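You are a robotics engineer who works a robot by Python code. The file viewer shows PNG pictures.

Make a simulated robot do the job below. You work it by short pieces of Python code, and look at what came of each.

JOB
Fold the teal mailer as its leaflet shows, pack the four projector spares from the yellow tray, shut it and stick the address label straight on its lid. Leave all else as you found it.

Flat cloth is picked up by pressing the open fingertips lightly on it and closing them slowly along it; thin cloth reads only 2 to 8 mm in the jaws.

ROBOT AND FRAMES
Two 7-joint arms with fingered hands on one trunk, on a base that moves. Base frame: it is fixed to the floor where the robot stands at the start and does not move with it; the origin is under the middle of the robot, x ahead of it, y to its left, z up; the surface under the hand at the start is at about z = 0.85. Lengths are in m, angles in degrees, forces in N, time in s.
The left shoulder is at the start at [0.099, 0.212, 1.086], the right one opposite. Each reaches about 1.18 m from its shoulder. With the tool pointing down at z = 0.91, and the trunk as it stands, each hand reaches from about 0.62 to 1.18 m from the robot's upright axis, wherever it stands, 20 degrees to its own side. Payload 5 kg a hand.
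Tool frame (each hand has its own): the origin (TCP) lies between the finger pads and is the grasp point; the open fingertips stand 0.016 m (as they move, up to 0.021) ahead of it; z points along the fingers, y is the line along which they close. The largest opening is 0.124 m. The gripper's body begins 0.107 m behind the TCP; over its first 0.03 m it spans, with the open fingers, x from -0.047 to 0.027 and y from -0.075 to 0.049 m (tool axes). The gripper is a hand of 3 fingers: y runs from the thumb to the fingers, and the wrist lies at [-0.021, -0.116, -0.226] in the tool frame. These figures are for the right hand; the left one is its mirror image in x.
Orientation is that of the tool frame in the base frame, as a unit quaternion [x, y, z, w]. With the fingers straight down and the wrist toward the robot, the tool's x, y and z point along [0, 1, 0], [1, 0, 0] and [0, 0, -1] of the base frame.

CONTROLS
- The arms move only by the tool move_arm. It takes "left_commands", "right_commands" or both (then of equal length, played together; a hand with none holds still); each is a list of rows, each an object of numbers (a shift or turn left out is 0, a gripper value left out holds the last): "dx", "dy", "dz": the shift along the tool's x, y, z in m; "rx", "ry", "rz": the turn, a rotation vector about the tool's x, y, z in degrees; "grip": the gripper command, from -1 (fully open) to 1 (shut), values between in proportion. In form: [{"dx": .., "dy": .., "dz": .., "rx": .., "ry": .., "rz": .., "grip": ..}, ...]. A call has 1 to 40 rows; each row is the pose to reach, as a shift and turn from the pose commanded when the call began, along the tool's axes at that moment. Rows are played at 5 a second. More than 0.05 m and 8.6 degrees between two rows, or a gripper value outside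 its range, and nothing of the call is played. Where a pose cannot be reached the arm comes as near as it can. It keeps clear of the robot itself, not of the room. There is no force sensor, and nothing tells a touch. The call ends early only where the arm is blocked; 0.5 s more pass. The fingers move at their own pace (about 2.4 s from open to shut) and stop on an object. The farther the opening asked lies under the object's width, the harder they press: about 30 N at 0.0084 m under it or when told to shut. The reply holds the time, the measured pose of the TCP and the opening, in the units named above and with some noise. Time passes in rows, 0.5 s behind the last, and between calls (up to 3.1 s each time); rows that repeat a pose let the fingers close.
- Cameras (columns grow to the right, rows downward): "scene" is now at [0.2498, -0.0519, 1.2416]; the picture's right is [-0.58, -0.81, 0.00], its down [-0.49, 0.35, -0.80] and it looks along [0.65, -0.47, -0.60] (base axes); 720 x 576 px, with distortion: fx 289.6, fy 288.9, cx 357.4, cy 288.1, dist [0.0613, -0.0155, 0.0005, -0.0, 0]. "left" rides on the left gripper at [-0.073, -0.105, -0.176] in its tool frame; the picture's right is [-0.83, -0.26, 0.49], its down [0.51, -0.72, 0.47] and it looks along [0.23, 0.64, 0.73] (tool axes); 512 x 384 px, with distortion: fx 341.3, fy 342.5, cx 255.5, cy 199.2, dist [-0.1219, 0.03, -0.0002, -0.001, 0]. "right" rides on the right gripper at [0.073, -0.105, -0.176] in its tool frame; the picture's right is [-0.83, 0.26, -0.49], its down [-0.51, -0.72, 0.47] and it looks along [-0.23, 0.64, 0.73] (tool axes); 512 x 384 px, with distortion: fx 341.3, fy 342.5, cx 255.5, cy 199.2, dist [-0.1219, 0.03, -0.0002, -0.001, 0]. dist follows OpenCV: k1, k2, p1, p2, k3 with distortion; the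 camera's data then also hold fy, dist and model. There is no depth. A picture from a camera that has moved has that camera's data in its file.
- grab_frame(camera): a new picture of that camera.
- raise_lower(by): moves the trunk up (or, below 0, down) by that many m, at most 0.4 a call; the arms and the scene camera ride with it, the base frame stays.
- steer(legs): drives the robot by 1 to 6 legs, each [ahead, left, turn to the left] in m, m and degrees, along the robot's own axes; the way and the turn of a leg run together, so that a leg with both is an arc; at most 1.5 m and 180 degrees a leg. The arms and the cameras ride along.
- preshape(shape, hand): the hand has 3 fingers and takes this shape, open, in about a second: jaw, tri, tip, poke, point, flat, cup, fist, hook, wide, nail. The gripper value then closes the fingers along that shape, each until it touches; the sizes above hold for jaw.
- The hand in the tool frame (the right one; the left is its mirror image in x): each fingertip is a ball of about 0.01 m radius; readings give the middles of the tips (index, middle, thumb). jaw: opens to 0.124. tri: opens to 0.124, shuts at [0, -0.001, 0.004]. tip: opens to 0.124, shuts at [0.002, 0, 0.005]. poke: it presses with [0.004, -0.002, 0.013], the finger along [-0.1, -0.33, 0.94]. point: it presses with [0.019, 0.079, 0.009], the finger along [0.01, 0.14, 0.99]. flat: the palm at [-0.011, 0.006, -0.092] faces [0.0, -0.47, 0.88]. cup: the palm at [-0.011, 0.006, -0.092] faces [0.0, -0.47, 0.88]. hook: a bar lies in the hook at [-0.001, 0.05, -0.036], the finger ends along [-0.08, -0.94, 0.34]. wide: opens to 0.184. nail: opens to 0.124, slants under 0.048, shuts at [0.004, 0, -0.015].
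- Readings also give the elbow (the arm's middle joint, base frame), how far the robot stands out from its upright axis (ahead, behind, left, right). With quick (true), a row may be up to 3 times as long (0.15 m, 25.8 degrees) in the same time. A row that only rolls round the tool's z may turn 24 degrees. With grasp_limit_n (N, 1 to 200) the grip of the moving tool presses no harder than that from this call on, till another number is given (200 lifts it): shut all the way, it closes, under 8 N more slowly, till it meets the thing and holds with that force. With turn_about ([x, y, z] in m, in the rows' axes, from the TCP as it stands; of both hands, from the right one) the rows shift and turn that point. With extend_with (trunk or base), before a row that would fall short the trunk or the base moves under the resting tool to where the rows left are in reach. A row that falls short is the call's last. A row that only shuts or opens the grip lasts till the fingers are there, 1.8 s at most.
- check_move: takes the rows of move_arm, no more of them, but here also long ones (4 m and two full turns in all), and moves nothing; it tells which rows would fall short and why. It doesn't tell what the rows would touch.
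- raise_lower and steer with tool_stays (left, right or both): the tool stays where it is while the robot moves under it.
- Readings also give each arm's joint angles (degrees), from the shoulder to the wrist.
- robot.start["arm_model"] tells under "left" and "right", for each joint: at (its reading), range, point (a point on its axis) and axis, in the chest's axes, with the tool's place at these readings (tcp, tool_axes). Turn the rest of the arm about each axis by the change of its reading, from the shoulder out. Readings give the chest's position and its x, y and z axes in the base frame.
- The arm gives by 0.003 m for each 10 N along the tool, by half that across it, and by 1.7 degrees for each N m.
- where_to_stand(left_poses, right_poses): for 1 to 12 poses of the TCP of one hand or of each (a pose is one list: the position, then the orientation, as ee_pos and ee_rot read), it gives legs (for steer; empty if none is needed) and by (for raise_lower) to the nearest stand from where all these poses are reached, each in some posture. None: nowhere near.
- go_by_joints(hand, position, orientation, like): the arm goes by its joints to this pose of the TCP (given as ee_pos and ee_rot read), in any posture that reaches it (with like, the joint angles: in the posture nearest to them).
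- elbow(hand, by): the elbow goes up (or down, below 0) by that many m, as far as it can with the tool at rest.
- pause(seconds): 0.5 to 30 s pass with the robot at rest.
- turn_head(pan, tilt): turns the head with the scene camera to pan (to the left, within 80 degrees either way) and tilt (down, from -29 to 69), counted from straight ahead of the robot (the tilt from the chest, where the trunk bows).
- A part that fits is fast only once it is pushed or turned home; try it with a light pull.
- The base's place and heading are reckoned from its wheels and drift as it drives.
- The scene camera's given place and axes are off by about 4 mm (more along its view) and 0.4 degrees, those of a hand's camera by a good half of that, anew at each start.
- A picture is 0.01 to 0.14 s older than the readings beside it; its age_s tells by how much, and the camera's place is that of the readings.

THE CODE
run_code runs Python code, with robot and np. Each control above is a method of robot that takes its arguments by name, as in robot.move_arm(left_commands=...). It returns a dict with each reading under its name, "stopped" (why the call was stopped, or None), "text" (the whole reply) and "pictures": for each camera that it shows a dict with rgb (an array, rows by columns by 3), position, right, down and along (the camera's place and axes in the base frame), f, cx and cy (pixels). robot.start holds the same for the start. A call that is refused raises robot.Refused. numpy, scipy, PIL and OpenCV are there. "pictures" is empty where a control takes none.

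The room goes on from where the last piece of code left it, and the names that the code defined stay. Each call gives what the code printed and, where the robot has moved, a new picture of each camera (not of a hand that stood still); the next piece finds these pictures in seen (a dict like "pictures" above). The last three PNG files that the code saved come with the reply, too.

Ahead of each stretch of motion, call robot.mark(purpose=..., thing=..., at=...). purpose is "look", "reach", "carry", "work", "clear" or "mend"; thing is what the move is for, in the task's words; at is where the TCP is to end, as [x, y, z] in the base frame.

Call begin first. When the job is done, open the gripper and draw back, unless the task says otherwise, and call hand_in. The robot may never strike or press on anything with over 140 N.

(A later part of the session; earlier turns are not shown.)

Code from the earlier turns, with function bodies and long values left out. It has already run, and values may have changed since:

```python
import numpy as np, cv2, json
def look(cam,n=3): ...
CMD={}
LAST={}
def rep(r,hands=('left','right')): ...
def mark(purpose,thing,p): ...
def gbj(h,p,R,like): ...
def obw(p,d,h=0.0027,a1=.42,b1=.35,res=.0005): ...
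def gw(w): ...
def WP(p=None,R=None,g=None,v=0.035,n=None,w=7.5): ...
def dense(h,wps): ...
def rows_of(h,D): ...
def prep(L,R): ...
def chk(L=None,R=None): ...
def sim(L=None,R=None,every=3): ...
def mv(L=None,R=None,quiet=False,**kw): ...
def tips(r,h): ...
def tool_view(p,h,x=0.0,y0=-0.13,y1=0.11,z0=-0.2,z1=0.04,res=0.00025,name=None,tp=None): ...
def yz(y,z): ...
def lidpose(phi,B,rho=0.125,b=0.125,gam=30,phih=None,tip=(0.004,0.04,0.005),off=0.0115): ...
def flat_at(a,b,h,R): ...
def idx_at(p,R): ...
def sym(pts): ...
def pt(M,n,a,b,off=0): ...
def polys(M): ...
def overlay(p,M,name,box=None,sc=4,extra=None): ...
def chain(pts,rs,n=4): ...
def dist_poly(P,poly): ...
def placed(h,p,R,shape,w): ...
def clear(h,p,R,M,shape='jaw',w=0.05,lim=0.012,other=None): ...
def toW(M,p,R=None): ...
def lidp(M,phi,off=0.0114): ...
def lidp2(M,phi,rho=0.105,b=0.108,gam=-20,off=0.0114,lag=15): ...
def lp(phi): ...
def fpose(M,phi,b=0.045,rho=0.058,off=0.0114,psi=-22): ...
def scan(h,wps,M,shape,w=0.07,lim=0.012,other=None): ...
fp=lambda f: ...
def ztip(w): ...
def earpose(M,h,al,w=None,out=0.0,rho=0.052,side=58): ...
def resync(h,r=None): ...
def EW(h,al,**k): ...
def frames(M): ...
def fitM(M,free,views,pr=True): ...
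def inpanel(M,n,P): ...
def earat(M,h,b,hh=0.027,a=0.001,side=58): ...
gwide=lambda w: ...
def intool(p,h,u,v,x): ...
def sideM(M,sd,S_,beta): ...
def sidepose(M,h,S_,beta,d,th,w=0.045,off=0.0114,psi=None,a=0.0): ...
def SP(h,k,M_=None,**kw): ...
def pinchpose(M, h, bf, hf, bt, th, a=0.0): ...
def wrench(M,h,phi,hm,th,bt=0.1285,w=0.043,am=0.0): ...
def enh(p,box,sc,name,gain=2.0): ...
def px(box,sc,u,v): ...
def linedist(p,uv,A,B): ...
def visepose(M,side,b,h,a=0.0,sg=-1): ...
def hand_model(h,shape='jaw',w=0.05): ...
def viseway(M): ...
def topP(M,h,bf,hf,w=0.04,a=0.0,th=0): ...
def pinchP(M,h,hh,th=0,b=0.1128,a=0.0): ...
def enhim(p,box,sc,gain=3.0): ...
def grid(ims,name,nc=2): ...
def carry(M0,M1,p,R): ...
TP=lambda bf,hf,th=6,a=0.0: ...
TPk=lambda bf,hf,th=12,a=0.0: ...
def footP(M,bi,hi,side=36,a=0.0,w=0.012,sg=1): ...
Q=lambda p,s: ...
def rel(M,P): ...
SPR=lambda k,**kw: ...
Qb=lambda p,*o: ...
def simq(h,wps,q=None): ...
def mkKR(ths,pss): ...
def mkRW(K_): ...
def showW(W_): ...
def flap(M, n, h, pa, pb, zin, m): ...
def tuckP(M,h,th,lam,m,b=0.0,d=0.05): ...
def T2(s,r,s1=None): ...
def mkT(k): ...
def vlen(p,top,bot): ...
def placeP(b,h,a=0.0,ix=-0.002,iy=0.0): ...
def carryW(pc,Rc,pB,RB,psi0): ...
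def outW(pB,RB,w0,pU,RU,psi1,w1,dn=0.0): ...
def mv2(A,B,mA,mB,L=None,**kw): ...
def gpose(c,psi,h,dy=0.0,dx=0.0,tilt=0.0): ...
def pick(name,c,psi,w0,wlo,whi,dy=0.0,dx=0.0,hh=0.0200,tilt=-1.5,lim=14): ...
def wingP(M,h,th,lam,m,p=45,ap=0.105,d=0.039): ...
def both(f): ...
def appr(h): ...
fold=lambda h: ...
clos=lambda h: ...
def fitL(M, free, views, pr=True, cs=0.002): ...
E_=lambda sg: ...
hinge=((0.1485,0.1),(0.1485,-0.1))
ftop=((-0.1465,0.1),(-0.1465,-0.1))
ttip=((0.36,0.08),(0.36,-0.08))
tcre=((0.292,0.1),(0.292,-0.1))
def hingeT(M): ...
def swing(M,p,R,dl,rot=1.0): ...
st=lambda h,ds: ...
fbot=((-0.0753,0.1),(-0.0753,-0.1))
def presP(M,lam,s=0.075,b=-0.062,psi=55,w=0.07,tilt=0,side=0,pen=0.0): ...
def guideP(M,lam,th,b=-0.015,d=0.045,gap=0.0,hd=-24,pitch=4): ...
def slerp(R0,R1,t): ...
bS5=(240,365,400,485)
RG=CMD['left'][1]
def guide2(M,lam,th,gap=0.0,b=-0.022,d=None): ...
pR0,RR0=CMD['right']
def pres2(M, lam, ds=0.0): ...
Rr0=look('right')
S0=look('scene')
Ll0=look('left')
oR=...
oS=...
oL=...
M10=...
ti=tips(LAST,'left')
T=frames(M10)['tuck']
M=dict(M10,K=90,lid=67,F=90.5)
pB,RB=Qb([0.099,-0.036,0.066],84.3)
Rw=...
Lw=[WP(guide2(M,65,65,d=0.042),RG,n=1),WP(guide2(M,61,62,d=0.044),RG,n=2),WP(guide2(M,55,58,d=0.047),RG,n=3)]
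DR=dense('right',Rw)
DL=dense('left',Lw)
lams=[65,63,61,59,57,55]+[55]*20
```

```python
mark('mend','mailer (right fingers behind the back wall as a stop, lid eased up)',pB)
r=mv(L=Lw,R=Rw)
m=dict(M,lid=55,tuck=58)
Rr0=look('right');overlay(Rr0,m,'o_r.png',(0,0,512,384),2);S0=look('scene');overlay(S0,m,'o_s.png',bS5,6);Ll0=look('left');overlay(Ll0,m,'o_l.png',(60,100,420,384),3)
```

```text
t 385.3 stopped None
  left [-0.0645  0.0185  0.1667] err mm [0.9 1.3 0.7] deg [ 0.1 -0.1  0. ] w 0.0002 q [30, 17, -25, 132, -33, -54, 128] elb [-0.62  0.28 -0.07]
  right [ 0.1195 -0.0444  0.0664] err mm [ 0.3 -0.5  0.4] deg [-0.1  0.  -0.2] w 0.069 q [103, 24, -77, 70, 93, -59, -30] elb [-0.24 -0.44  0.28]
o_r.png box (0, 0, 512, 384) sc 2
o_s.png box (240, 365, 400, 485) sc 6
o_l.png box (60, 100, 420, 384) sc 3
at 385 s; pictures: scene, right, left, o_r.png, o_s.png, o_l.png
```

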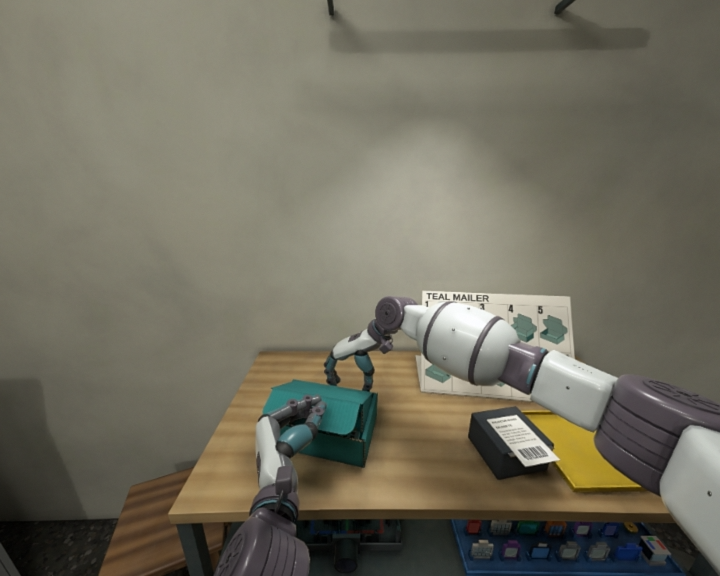

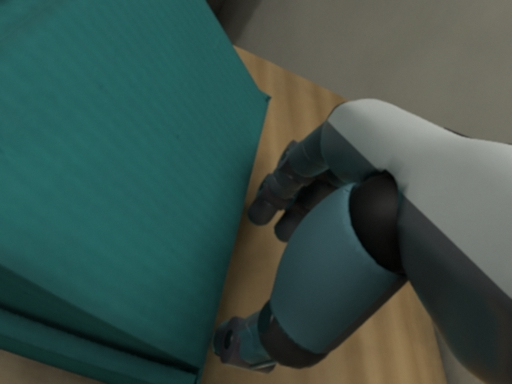

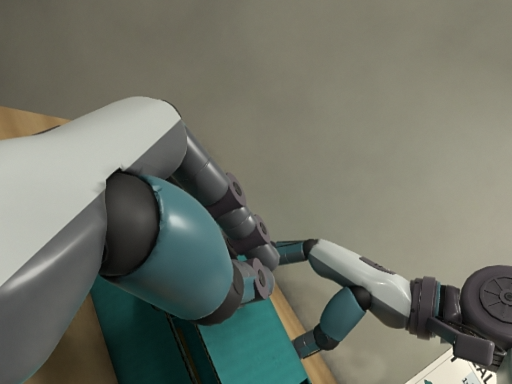

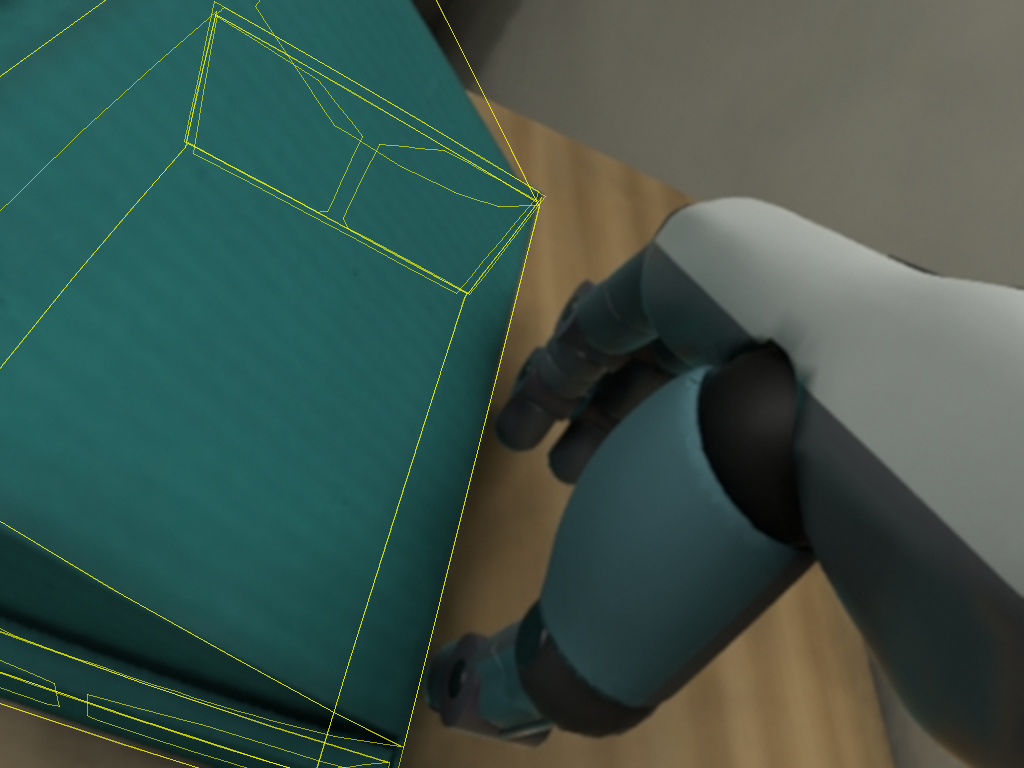

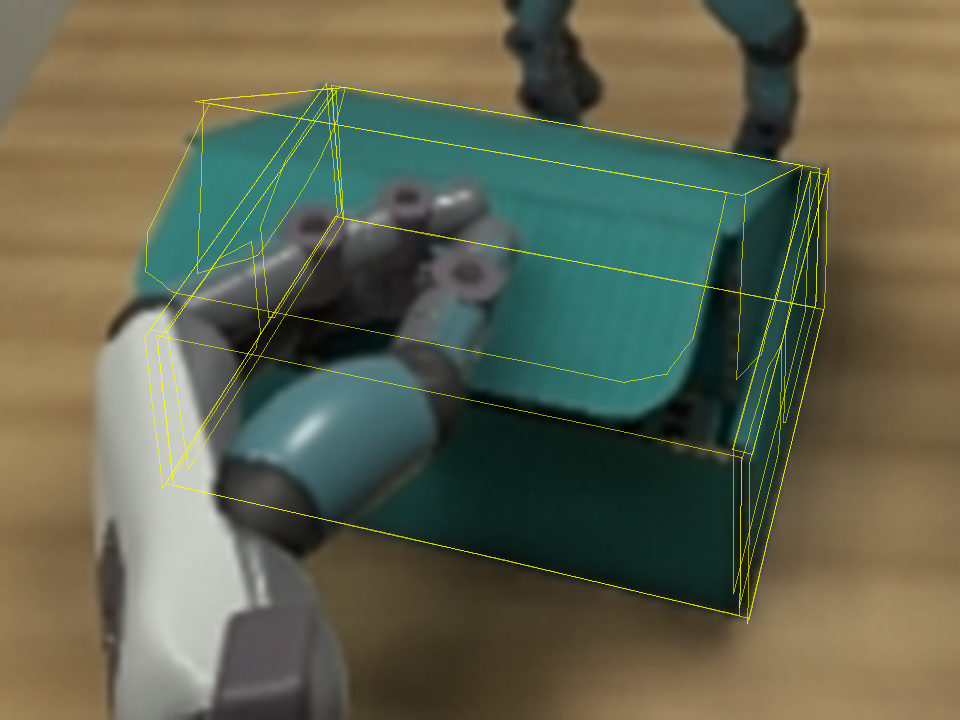

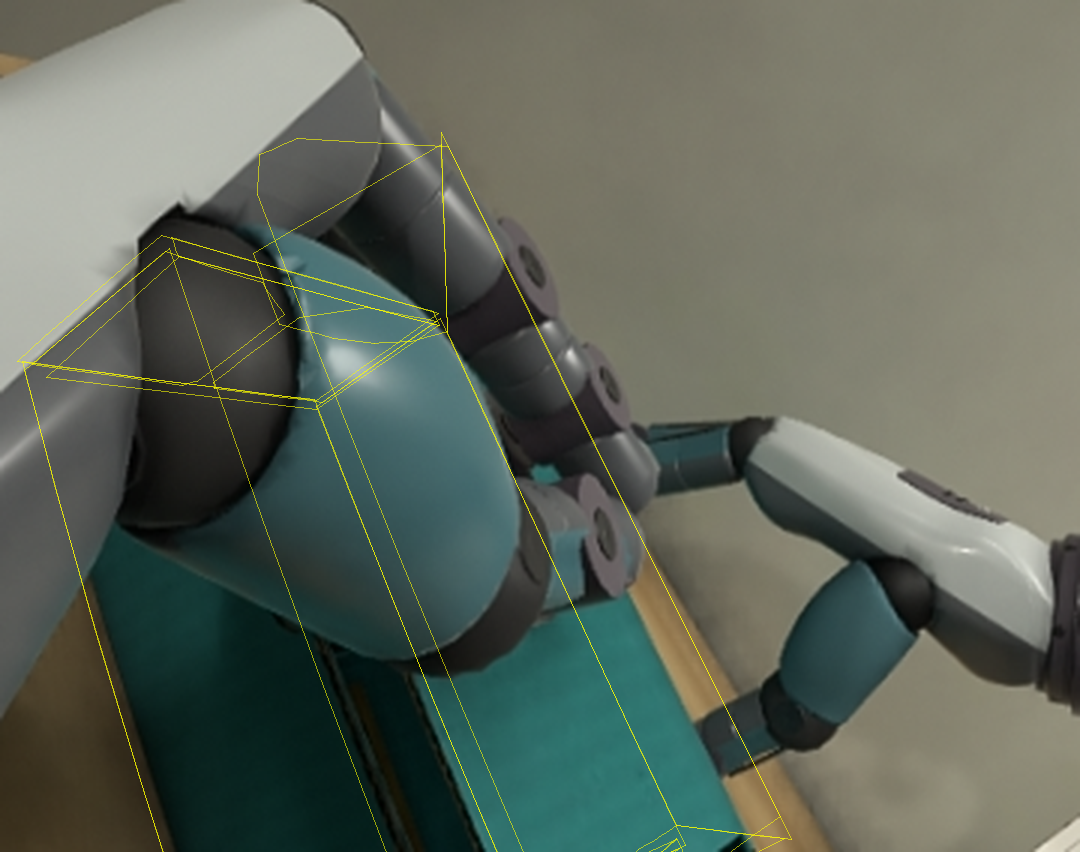

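```python
enh(Rr0,(0,0,400,384),3,'e_r.png',2.0);enh(S0,bS5,6,'e_s.png',2.0);enh(Ll0,(60,200,420,384),3,'e_l.png',2.2)
```

```text
at 385 s; pictures: e_r.png, e_s.png, e_l.png
```

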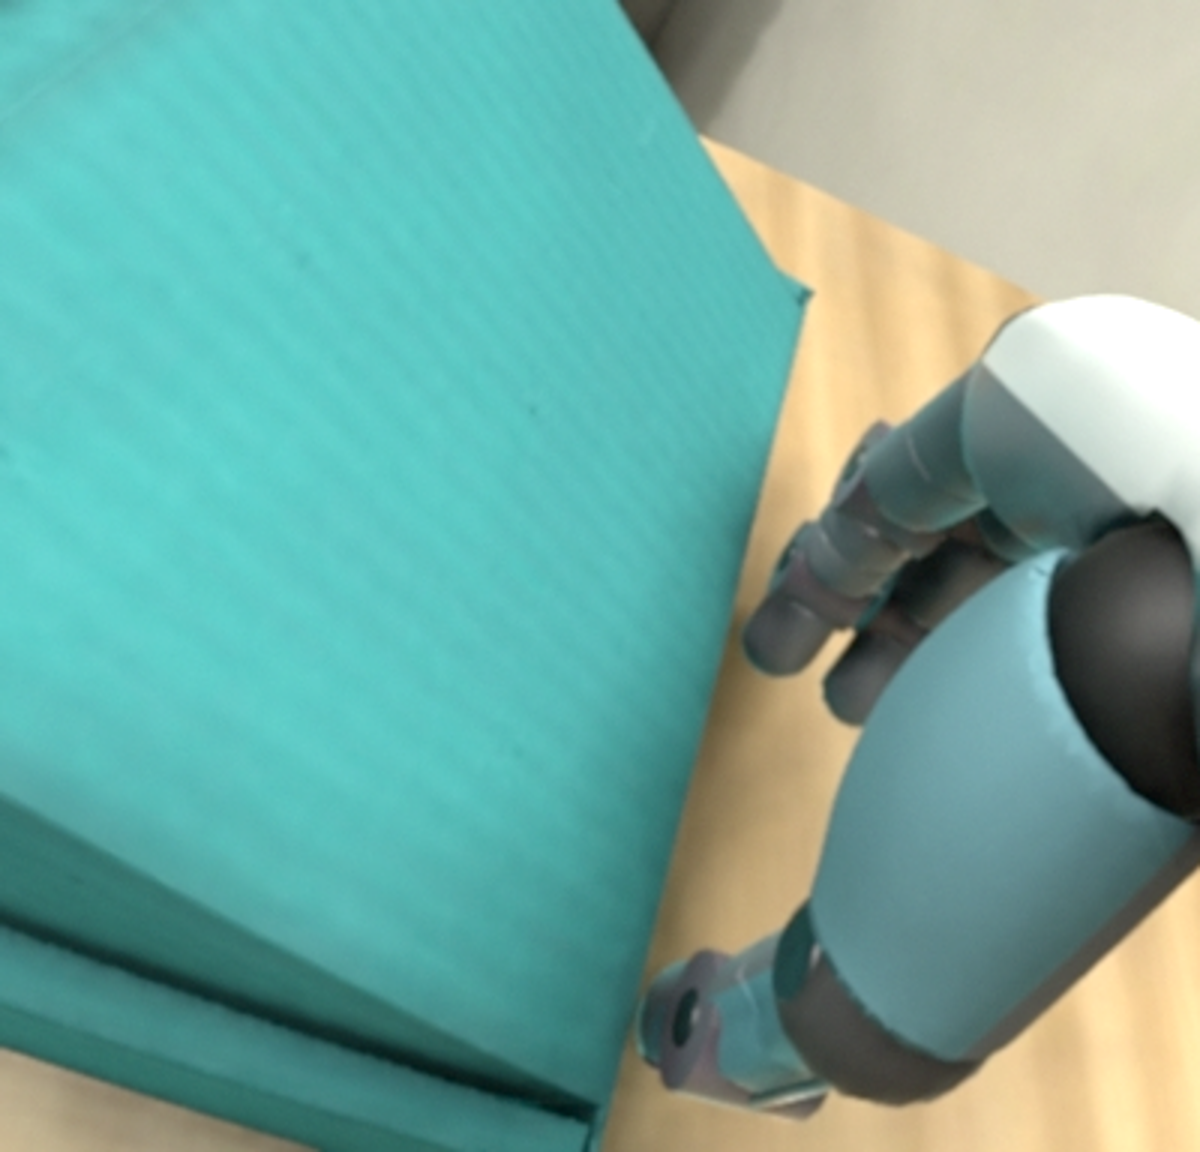

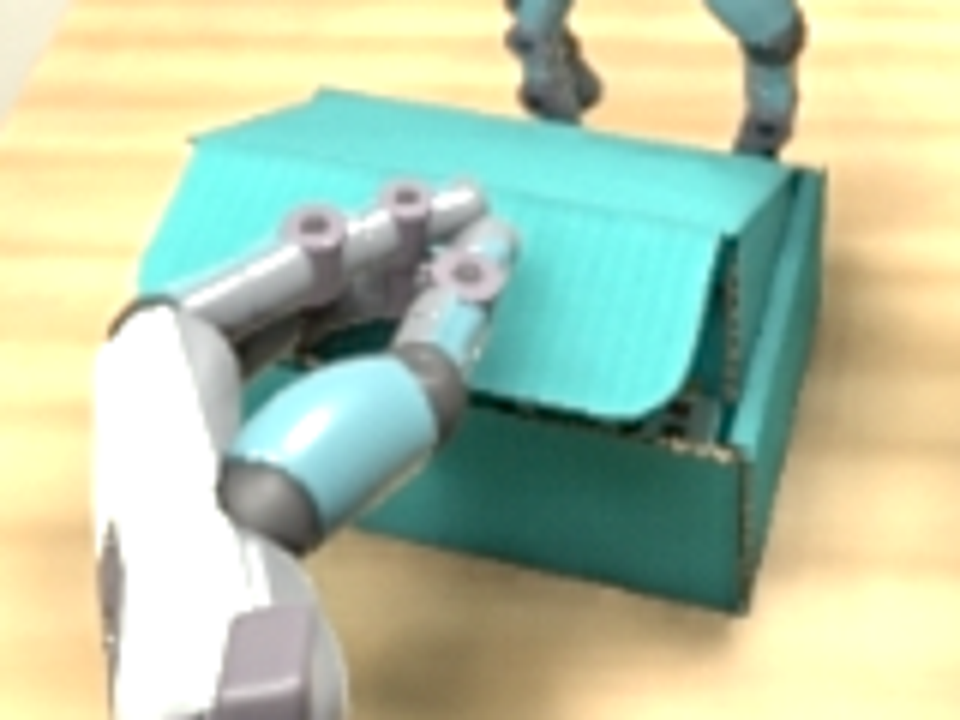

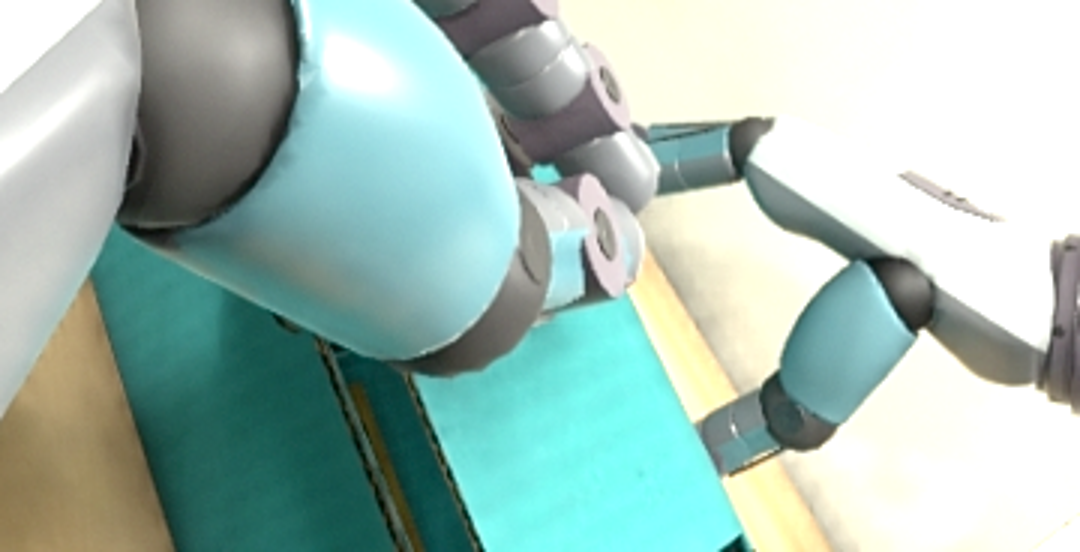

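```python
oR=[('lid',*hinge,803,320,-0.0014),('lid',*hinge,700,745,-0.0014),('lid',*hinge,612,1100,-0.0014),('K',0.1485,0.113,808,292),('lid',(0.15,0.1056),(0.29,0.1056),620,5,-0.0014),('lid',(0.15,0.1056),(0.29,0.1056),770,255,-0.0014),('tuck',*tcre,80,55,-0.0014)]
oS=[('F',-0.1465,-0.113,738,457),('F',*ftop,520,412),('F',*fbot,380,533),('F',*fbot,720,610),('tuck',*ttip,490,395),('tuck',*ttip,610,419),('lid',0.292,0.1056,190,139),('lid',0.292,-0.1056,735,235),('K',0.1485,-0.113,813,169),('K',0.1485,0.113,324,88)]
oL=[('F',*fbot,94,290),('F',*fbot,172,545),('F',*ftop,322,345),('F',*ftop,402,545),('tuck',*ttip,412,385),('tuck',*ttip,476,545),('tuck',*tcre,632,300,-0.0014),('tuck',*tcre,735,510,-0.0014)]
M11=fitL(dict(M,lid=60,tuck=52),['a','b','yaw','lid','tuck','F'],[(Rr0,(0,0,400,384),3,oR),(S0,bS5,6,oS),(Ll0,(60,200,420,384),3,oL)])
print('right',rel(M11,tips(LAST,'right')))
ti=tips(LAST,'left');T=frames(M11)['tuck'];print(((ti-T[1])@T[0]).round(4),rel(M11,ti))
print(rel(M11,pt(M11,'tuck',0.36,0)),rel(M11,pt(M11,'tuck',0.292,0)))
for lam in (56,58,59,60,61,62):
    print(lam,[tuple(rel(M11,pt(dict(M11,lid=lam,tuck=t),'tuck',0.36,0))[[0,2]]) for t in (95,100,105,110)])
```

```text
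{'a': 0.0329, 'b': 0.0177, 'yaw': -14.3, 'lid': 59.9, 'tuck': 49.4, 'F': 91.9} cam mm [-0.6  0.2 -2.  -0.4  0.  -1.3  1.  -0.3  2. ] res [ 0.1 -0.3  0.2 -0.7  0.5  0.  -1.3 -0.1  0.3 -0.4  0.4 -0.  -0.  -0.  -0.1 -0.9  0.2 -0.2  0.   0.3  0.   0.4  0.1 -0.1  0.3  0.1 -0.5 -0.3  0.3
  0.   0. ]
right [[ 0.0963  0.0059  0.0618]
 [ 0.119   0.0033  0.0612]
 [ 0.0943 -0.0842  0.0625]]
[[ 0.3187 -0.021  -0.0373]
 [ 0.3302 -0.0215 -0.0164]
 [ 0.3274 -0.0311 -0.0319]] [[-0.0877 -0.021   0.1742]
 [-0.0916 -0.0215  0.1507]
 [-0.0941 -0.0311  0.1663]]
[-0.1143  0.      0.1254] [-0.0501  0.      0.1479]
56 [(np.float64(-0.0779), np.float64(0.0967)), (np.float64(-0.0726), np.float64(0.094)), (np.float64(-0.0671), np.float64(0.0918)), (np.float64(-0.0614), np.float64(0.0902))]
58 [(np.float64(-0.0786), np.float64(0.0914)), (np.float64(-0.0732), np.float64(0.0889)), (np.float64(-0.0676), np.float64(0.0869)), (np.float64(-0.0618), np.float64(0.0854))]
59 [(np.float64(-0.0788), np.float64(0.0887)), (np.float64(-0.0734), np.float64(0.0863)), (np.float64(-0.0677), np.float64(0.0844)), (np.float64(-0.062), np.float64(0.0831))]
60 [(np.float64(-0.079), np.float64(0.086)), (np.float64(-0.0735), np.float64(0.0838)), (np.float64(-0.0679), np.float64(0.082)), (np.float64(-0.0621), np.float64(0.0807))]
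61 [(np.float64(-0.0792), np.float64(0.0833)), (np.float64(-0.0736), np.float64(0.0812)), (np.float64(-0.068), np.float64(0.0795)), (np.float64(-0.0621), np.float64(0.0783))]
62 [(np.float64(-0.0793), np.float64(0.0807)), (np.float64(-0.0737), np.float64(0.0786)), (np.float64(-0.068), np.float64(0.077)), (np.float64(-0.0622), np.float64(0.0759))]
at 385 s; pictures: none, as the robot has not moved
```

```python
M=dict(M11,F=91)
dd=lambda l,t:0.055-0.0118*np.radians(l+t-109.4)
seq=[(60,52),(59.8,61),(59.5,71),(59.2,81),(59,90),(59,98),(59,104),(59,109)]
Lw=[WP(guide2(M,60,49.4,gap=0.004,d=0.055),RG,n=2)]+[WP(guide2(M,l,t,d=dd(l,t)),RG,n=1) for l,t in seq]+[WP(n=1)]
pB2=pB+toW(M,[-0.0105,0,-0.001])-toW(M,[0,0,0])
Rw=[WP(pB2,RB,n=3)]
for a in Lw[:-1]: print(rel(M,a['p']))
mark('work','tuck flap (fold it in behind the front wall)',Lw[-2]['p'])
r=mv(L=Lw,R=Rw)
m=dict(M,lid=59,tuck=107)
Rr0=look('right');S0=look('scene');overlay(S0,m,'o_s.png',bS5,6);Ll0=look('left');overlay(Ll0,m,'o_l.png',(60,100,420,384),3);overlay(Rr0,m,'o_r.png',(0,0,512,384),2)
```

```text
[-0.1111 -0.0237  0.1596]
[-0.1089 -0.0237  0.1535]
[-0.105  -0.0237  0.1466]
[-0.0995 -0.0237  0.1401]
[-0.0931 -0.0237  0.1349]
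[-0.0869 -0.0237  0.1311]
[-0.0812 -0.0237  0.1281]
[-0.0768 -0.0237  0.1266]
[-0.0731 -0.0237  0.1256]
t 388.0 stopped None
  left [-0.0441  0.0136  0.1264] err mm [-0.3  0.9  0.8] deg [ 0.2  0.  -0. ] w 0.0002 q [29, 16, -25, 127, -36, -49, 132] elb [-0.63  0.27 -0.07]
  right [ 0.1079 -0.041   0.0653] err mm [-1.2  0.4  0.3] deg [0.1 0.1 0.1] w 0.0712 q [103, 25, -77, 72, 92, -59, -29] elb [-0.25 -0.45  0.28]
o_s.png box (240, 365, 400, 485) sc 6
o_l.png box (60, 100, 420, 384) sc 3
o_r.png box (0, 0, 512, 384) sc 2
at 388 s; pictures: scene, right, left, o_s.png, o_l.png, o_r.png
```

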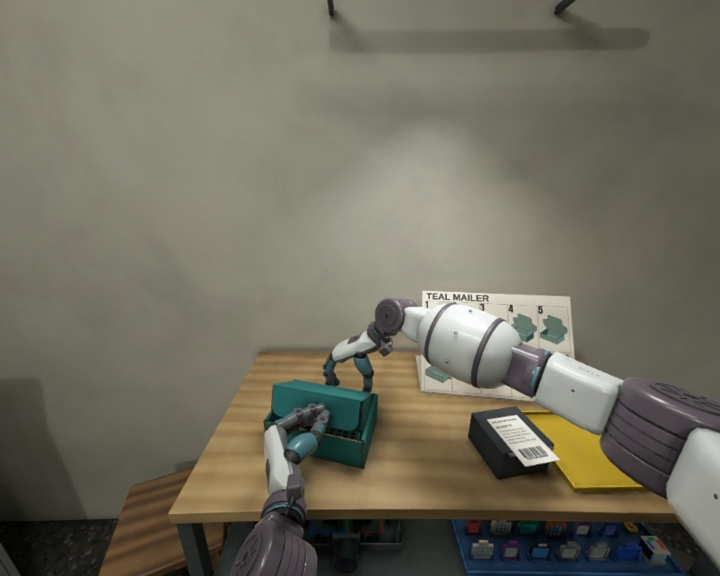

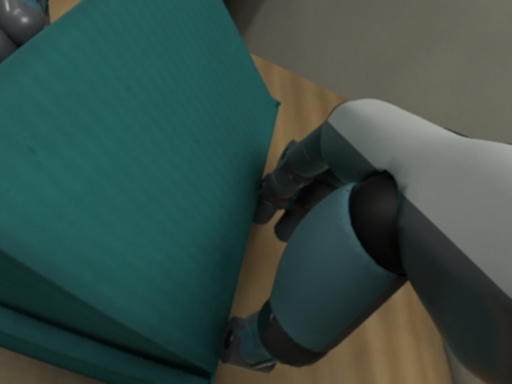

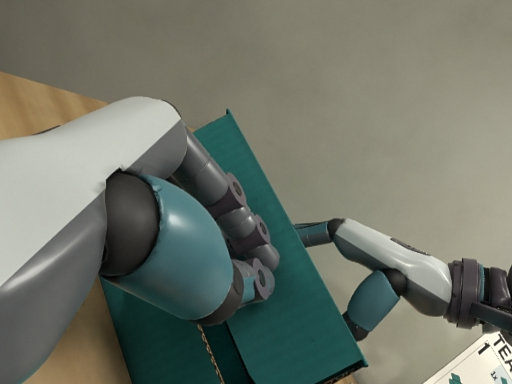

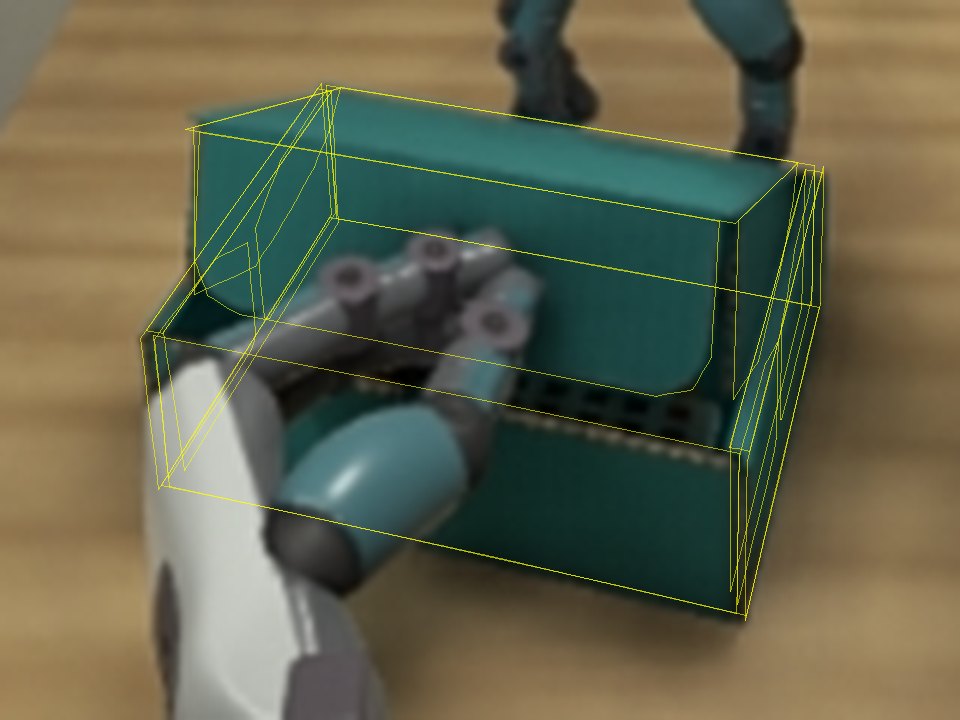

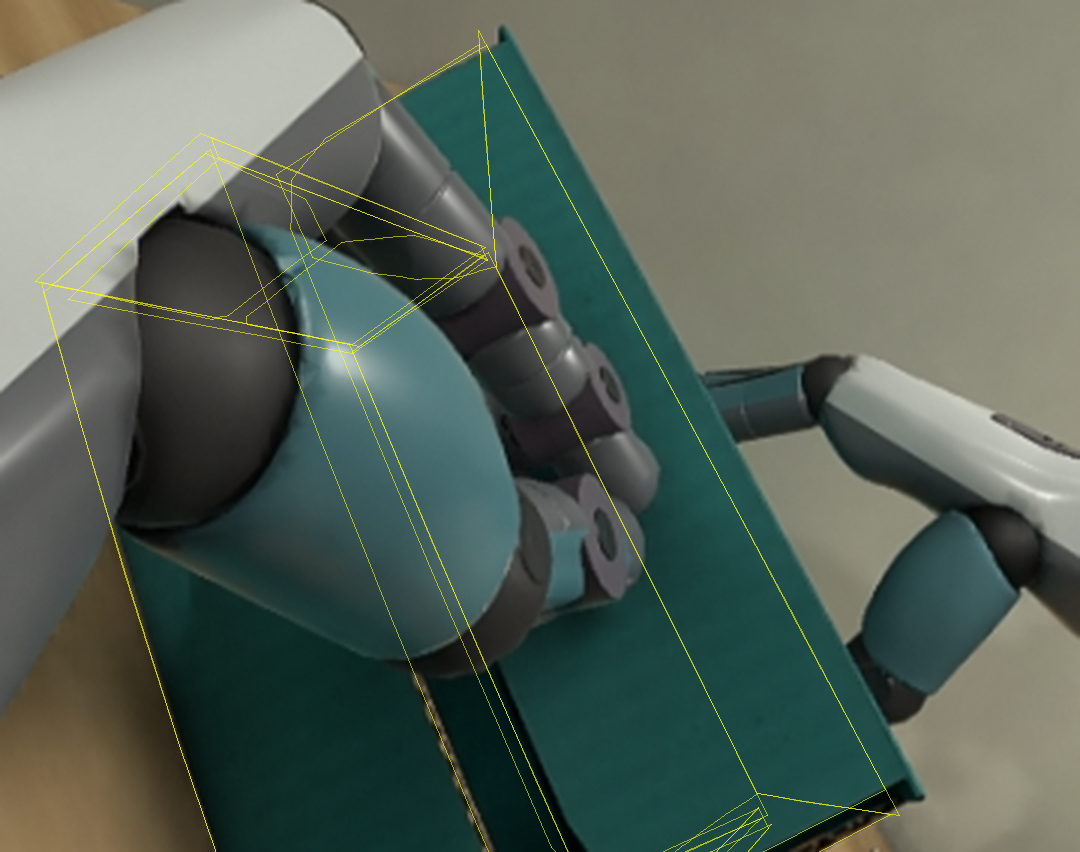

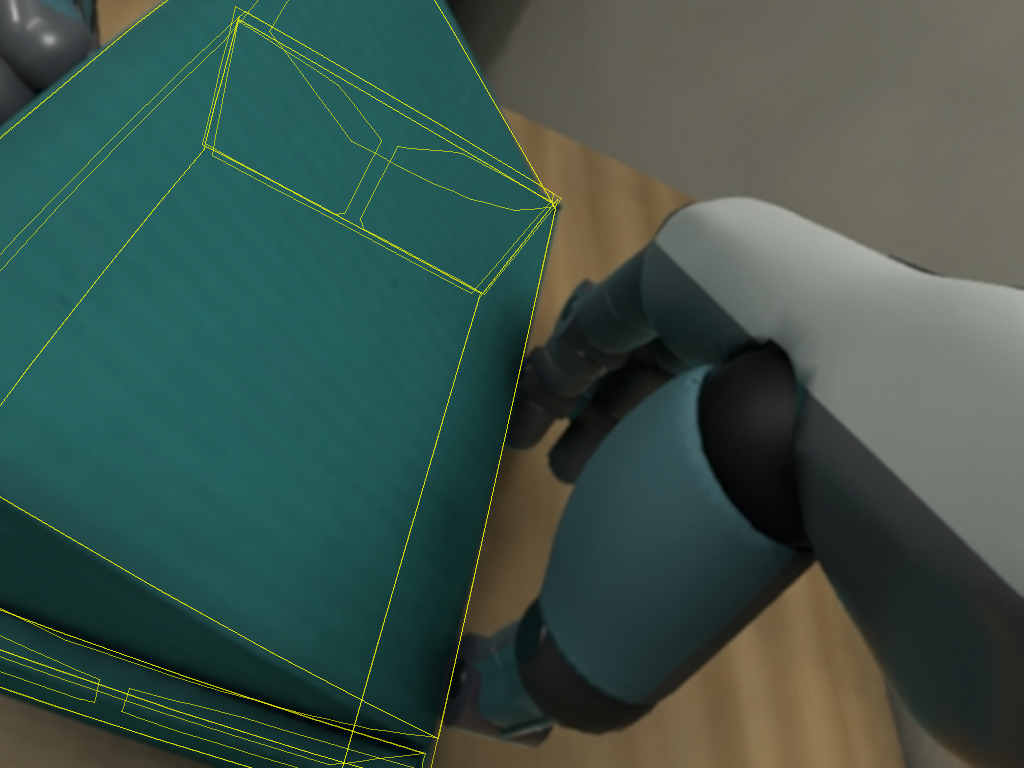

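```python
enh(Rr0,(0,0,400,384),3,'e_r.png',2.0);enh(S0,bS5,6,'e_s.png',2.0);enh(Ll0,(60,100,420,384),3,'e_l.png',2.6)
```

```text
at 388 s; pictures: e_r.png, e_s.png, e_l.png
```

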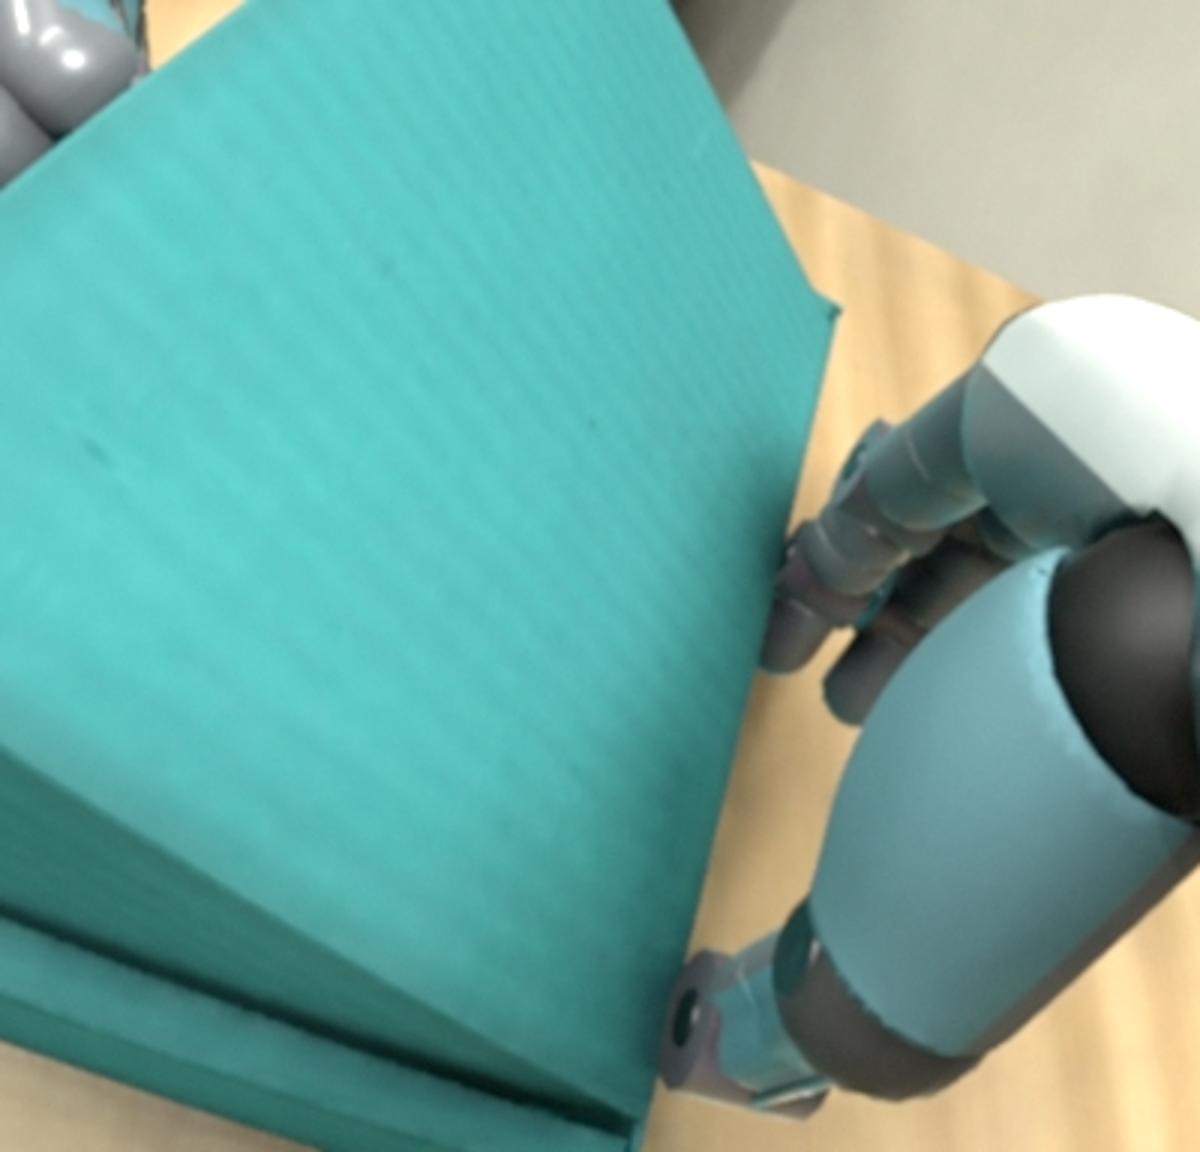

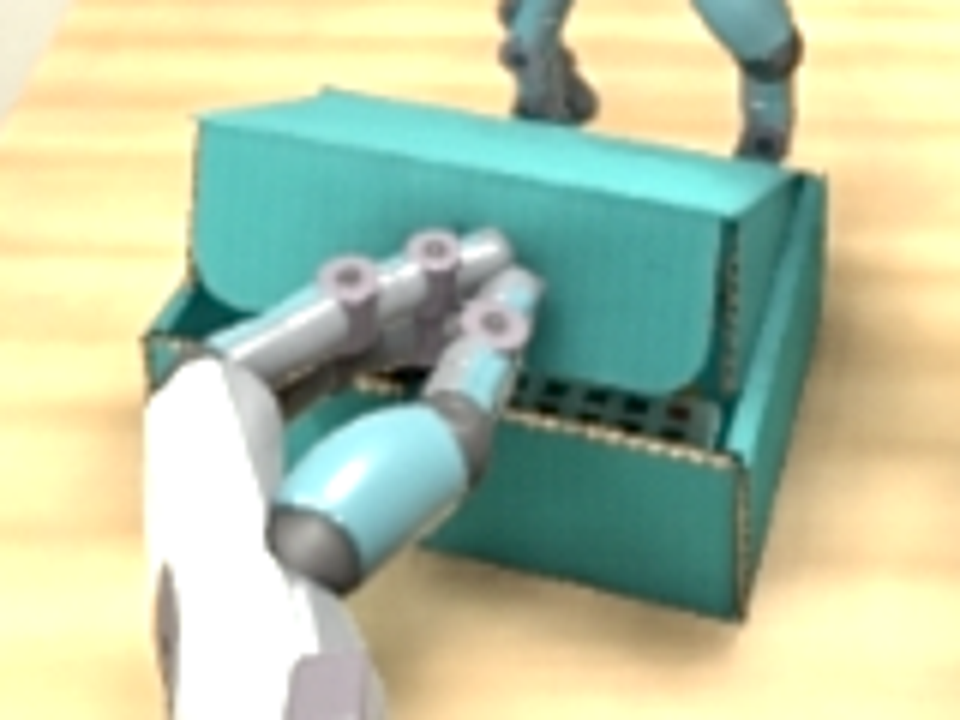

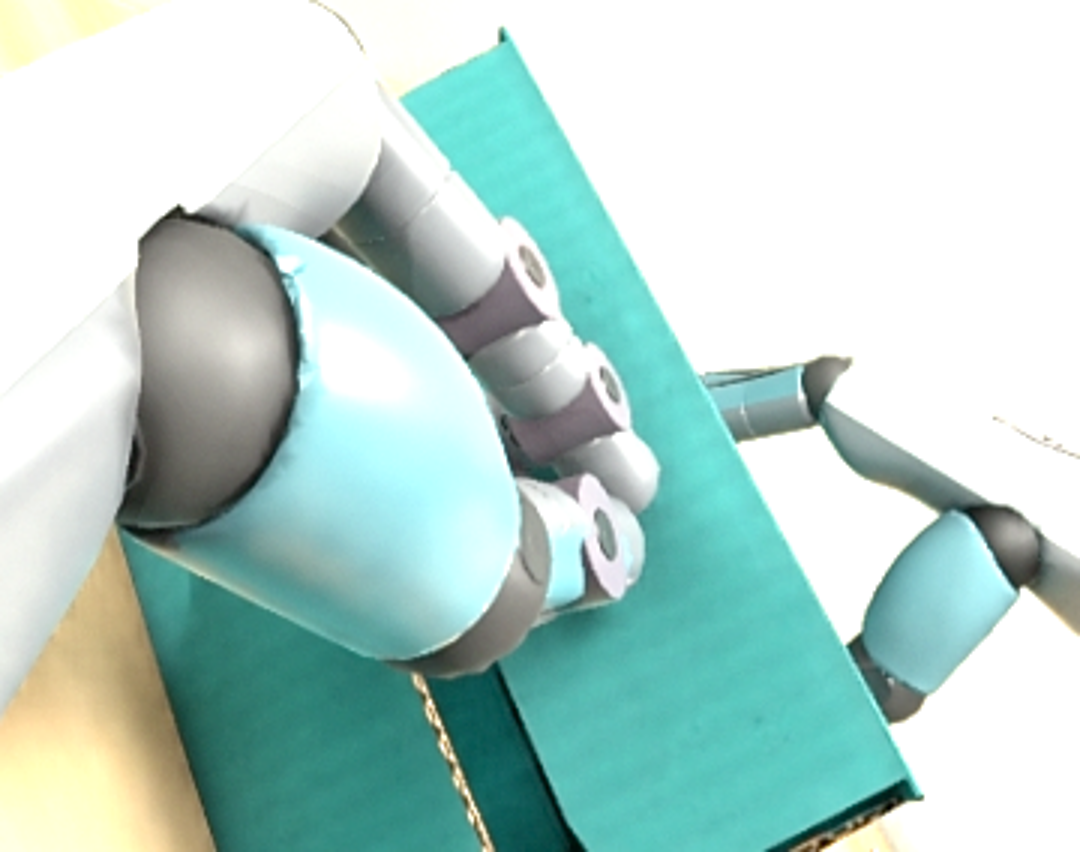

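```python
oR=[('lid',*hinge,833,335,-0.0014),('lid',*hinge,740,740,-0.0014),('lid',*hinge,650,1110,-0.0014),('K',0.1485,0.113,838,310),('lid',(0.15,0.1056),(0.29,0.1056),672,5,-0.0014),('lid',(0.15,0.1056),(0.29,0.1056),808,280,-0.0014),('tuck',*tcre,200,32,-0.0014),('tuck',*tcre,10,182,-0.0014)]
oS=[('F',-0.1465,-0.113,735,463),('F',-0.1465,0.113,155,337),('F',*ftop,520,417),('F',*fbot,430,548),('F',*fbot,720,615),('tuck',*ttip,540,375),('tuck',*ttip,640,393),('tuck',*ttip,255,313),('lid',0.292,0.1056,195,118),('lid',0.292,-0.1056,733,220),('K',0.1485,-0.113,815,174),('K',0.1485,0.113,326,88)]
oL=[('F',*fbot,122,540),('F',*fbot,212,845),('F',*ftop,420,680),('F',*ftop,487,845),('tuck',*ttip,500,672),('tuck',*ttip,570,828),('tuck',*tcre,540,95,-0.0014),('tuck',*tcre,880,705,-0.0014),('lid',0.292,-0.1056,920,797),('lid',0.292,0.1056,503,28),('tuck',0.292,-0.1,903,779,-0.0014),('tuck',(0.292,-0.1),(0.342,-0.1),770,850,-0.0014),('tuck',(0.292,0.1),(0.342,0.1),402,99,-0.0014)]
M12=fitL(dict(M,lid=57,tuck=107),['a','b','yaw','lid','tuck','F'],[(Rr0,(0,0,400,384),3,oR),(S0,bS5,6,oS),(Ll0,(60,100,420,384),3,oL)])
print('right',rel(M12,tips(LAST,'right')))
ti=tips(LAST,'left');T=frames(M12)['tuck'];print(((ti-T[1])@T[0]).round(4),rel(M12,ti))
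print(rel(M12,pt(M12,'tuck',0.36,0)),rel(M12,pt(M12,'tuck',0.292,0)),rel(M12,pt(M12,'F',-0.1465,0)))
```

```text
{'a': 0.0327, 'b': 0.0169, 'yaw': -15.1, 'lid': 56.5, 'tuck': 106.6, 'F': 92.1} cam mm [-0.4 -1.1 -1.9 -1.   1.  -2.9  1.5  0.  -0.8] res [ 0.3 -0.5  0.1 -0.8  0.4 -0.1 -1.6  0.1 -0.1  0.1 -0.1 -0.1  0.2  0.2 -0.2 -0.5  0.7  0.3  0.2 -1.   0.   0.2 -0.6  0.2  0.4  0.5  0.5 -0.1  1.3
 -0.1  0.1  0.1 -0.5 -0.2 -2.6  0.5  1.3 -0.2  0.1  1.8 -1.1 -0.6 -0.4]
right [[ 0.0837  0.0089  0.0605]
 [ 0.1066  0.0061  0.0602]
 [ 0.0835 -0.0818  0.0612]]
[[ 0.3183 -0.0207 -0.0137]
 [ 0.3417 -0.0233 -0.0122]
 [ 0.3278 -0.031  -0.0175]] [[-0.0664 -0.0207  0.1339]
 [-0.0718 -0.0233  0.1111]
 [-0.0728 -0.031   0.126 ]]
[-0.0654  0.      0.09  ] [-0.0457  0.      0.1551] [-0.0713 -0.      0.0739]
at 388 s; pictures: none, as the robot has not moved
```

```python
M=dict(M12)
dd=lambda l,t:0.0497-0.0118*np.radians(l+t-163.1)
off=CMD['left'][0]-guide2(M,56.5,106.6,d=0.0497);print(off)
g3=lambda l,t:guide2(M,l,t,d=dd(l,t))+off
Lw=[WP(g3(57.5,107.5),RG,n=1),WP(g3(59,108),RG,n=1),WP(g3(60.5,108),RG,n=1)]
for a in Lw: print(rel(M,a['p']))
mark('work','mailer lid (lower it with the tuck going in)',Lw[-1]['p'])
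r=mv(L=Lw)
m=dict(M,lid=60.5,tuck=108)
S0=look('scene');overlay(S0,m,'o_s.png',bS5,6);Ll0=look('left');overlay(Ll0,m,'o_l.png',(60,100,420,384),3)
```

```text
[ 0.0021 -0.0007 -0.0007]
[-0.0726 -0.0239  0.1231]
[-0.0729 -0.0239  0.1194]
[-0.0736 -0.0239  0.1159]
t 389.1 stopped None
  left [-0.0453  0.0139  0.1171] err mm [-0.7  0.9  1.2] deg [ 0.3 -0.3  0. ] w 0.0002 q [28, 16, -25, 126, -37, -48, 133] elb [-0.64  0.26 -0.07]
  right [ 0.108  -0.041   0.0649] err mm [-1.1  0.4 -0.1] deg [ 0.1 -0.1  0.1] w 0.0685 q [103, 25, -77, 72, 93, -58, -29] elb [-0.25 -0.45  0.28]
o_s.png box (240, 365, 400, 485) sc 6
o_l.png box (60, 100, 420, 384) sc 3
at 389 s; pictures: scene, left, o_s.png, o_l.png
```

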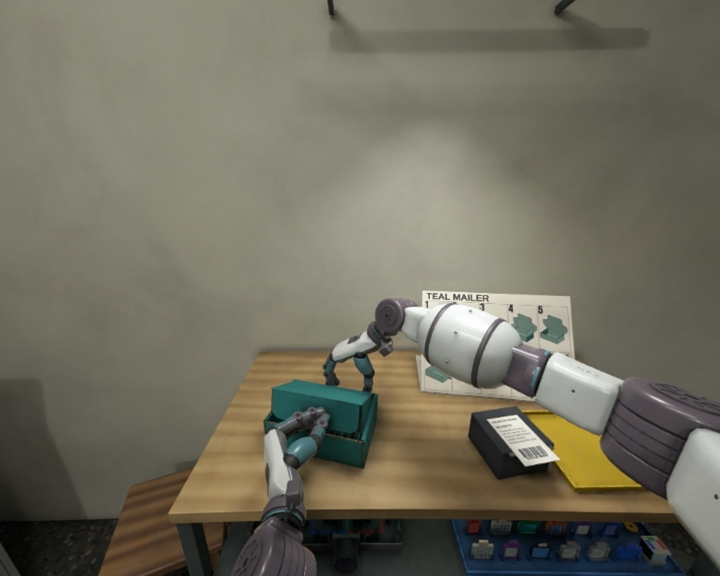

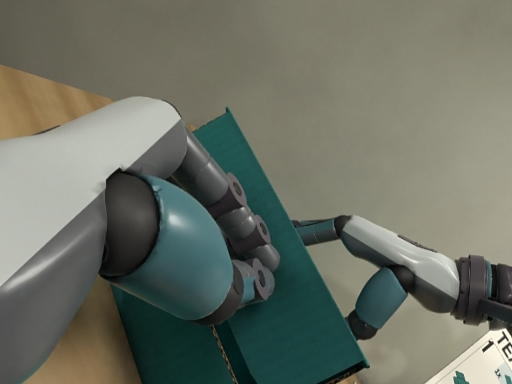

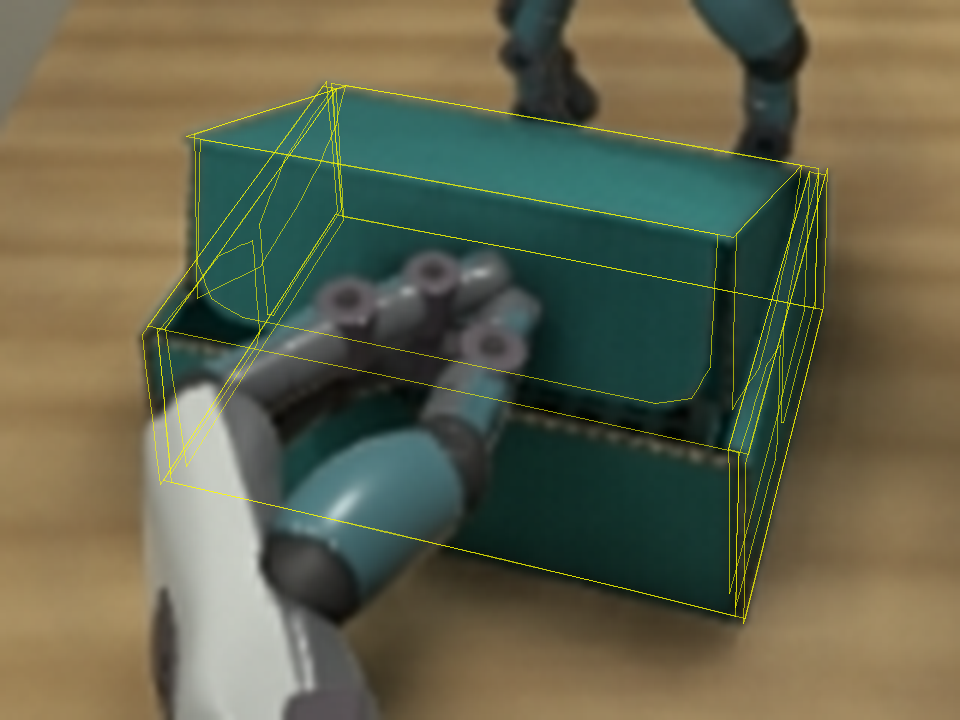

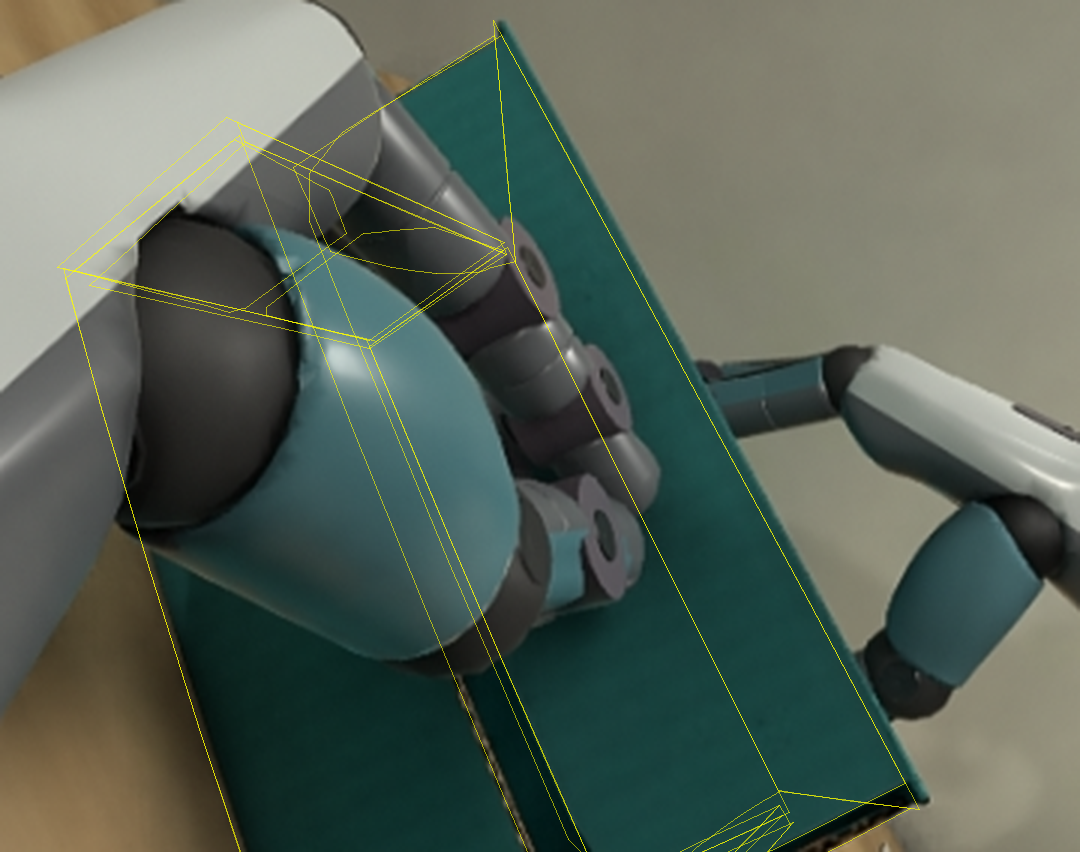

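```python
Lw=[WP(g3(62.3,107.8),RG,n=1),WP(g3(64.2,107.2),RG,n=1),WP(g3(66.3,106),RG,n=1)]
for a in Lw: print(rel(M,a['p']))
mark('work','mailer lid (lower it with the tuck going in)',Lw[-1]['p'])
r=mv(L=Lw)
m=dict(M,lid=66,tuck=105)
S0=look('scene');enh(S0,bS5,6,'e_s.png',2.0);Ll0=look('left');enh(Ll0,(60,100,420,384),3,'e_l.png',2.6);overlay(Ll0,m,'o_l.png',(60,100,420,384),3)
```

```text
[-0.0744 -0.0239  0.1117]
[-0.0754 -0.0239  0.1073]
[-0.0769 -0.0239  0.1024]
t 390.2 stopped None
  left [-0.0499  0.0149  0.1028] err mm [-2.2  1.1  0.4] deg [ 0.2 -0.2 -0.1] w 0.0002 q [27, 16, -25, 125, -39, -46, 134] elb [-0.65  0.27 -0.08]
  right [ 0.108  -0.0411  0.0652] err mm [-1.1  0.3  0.2] deg [0.  0.  0.1] w 0.0693 q [103, 25, -77, 72, 92, -59, -29] elb [-0.25 -0.45  0.28]
o_l.png box (60, 100, 420, 384) sc 3
at 390 s; pictures: scene, left, e_s.png, e_l.png, o_l.png
```

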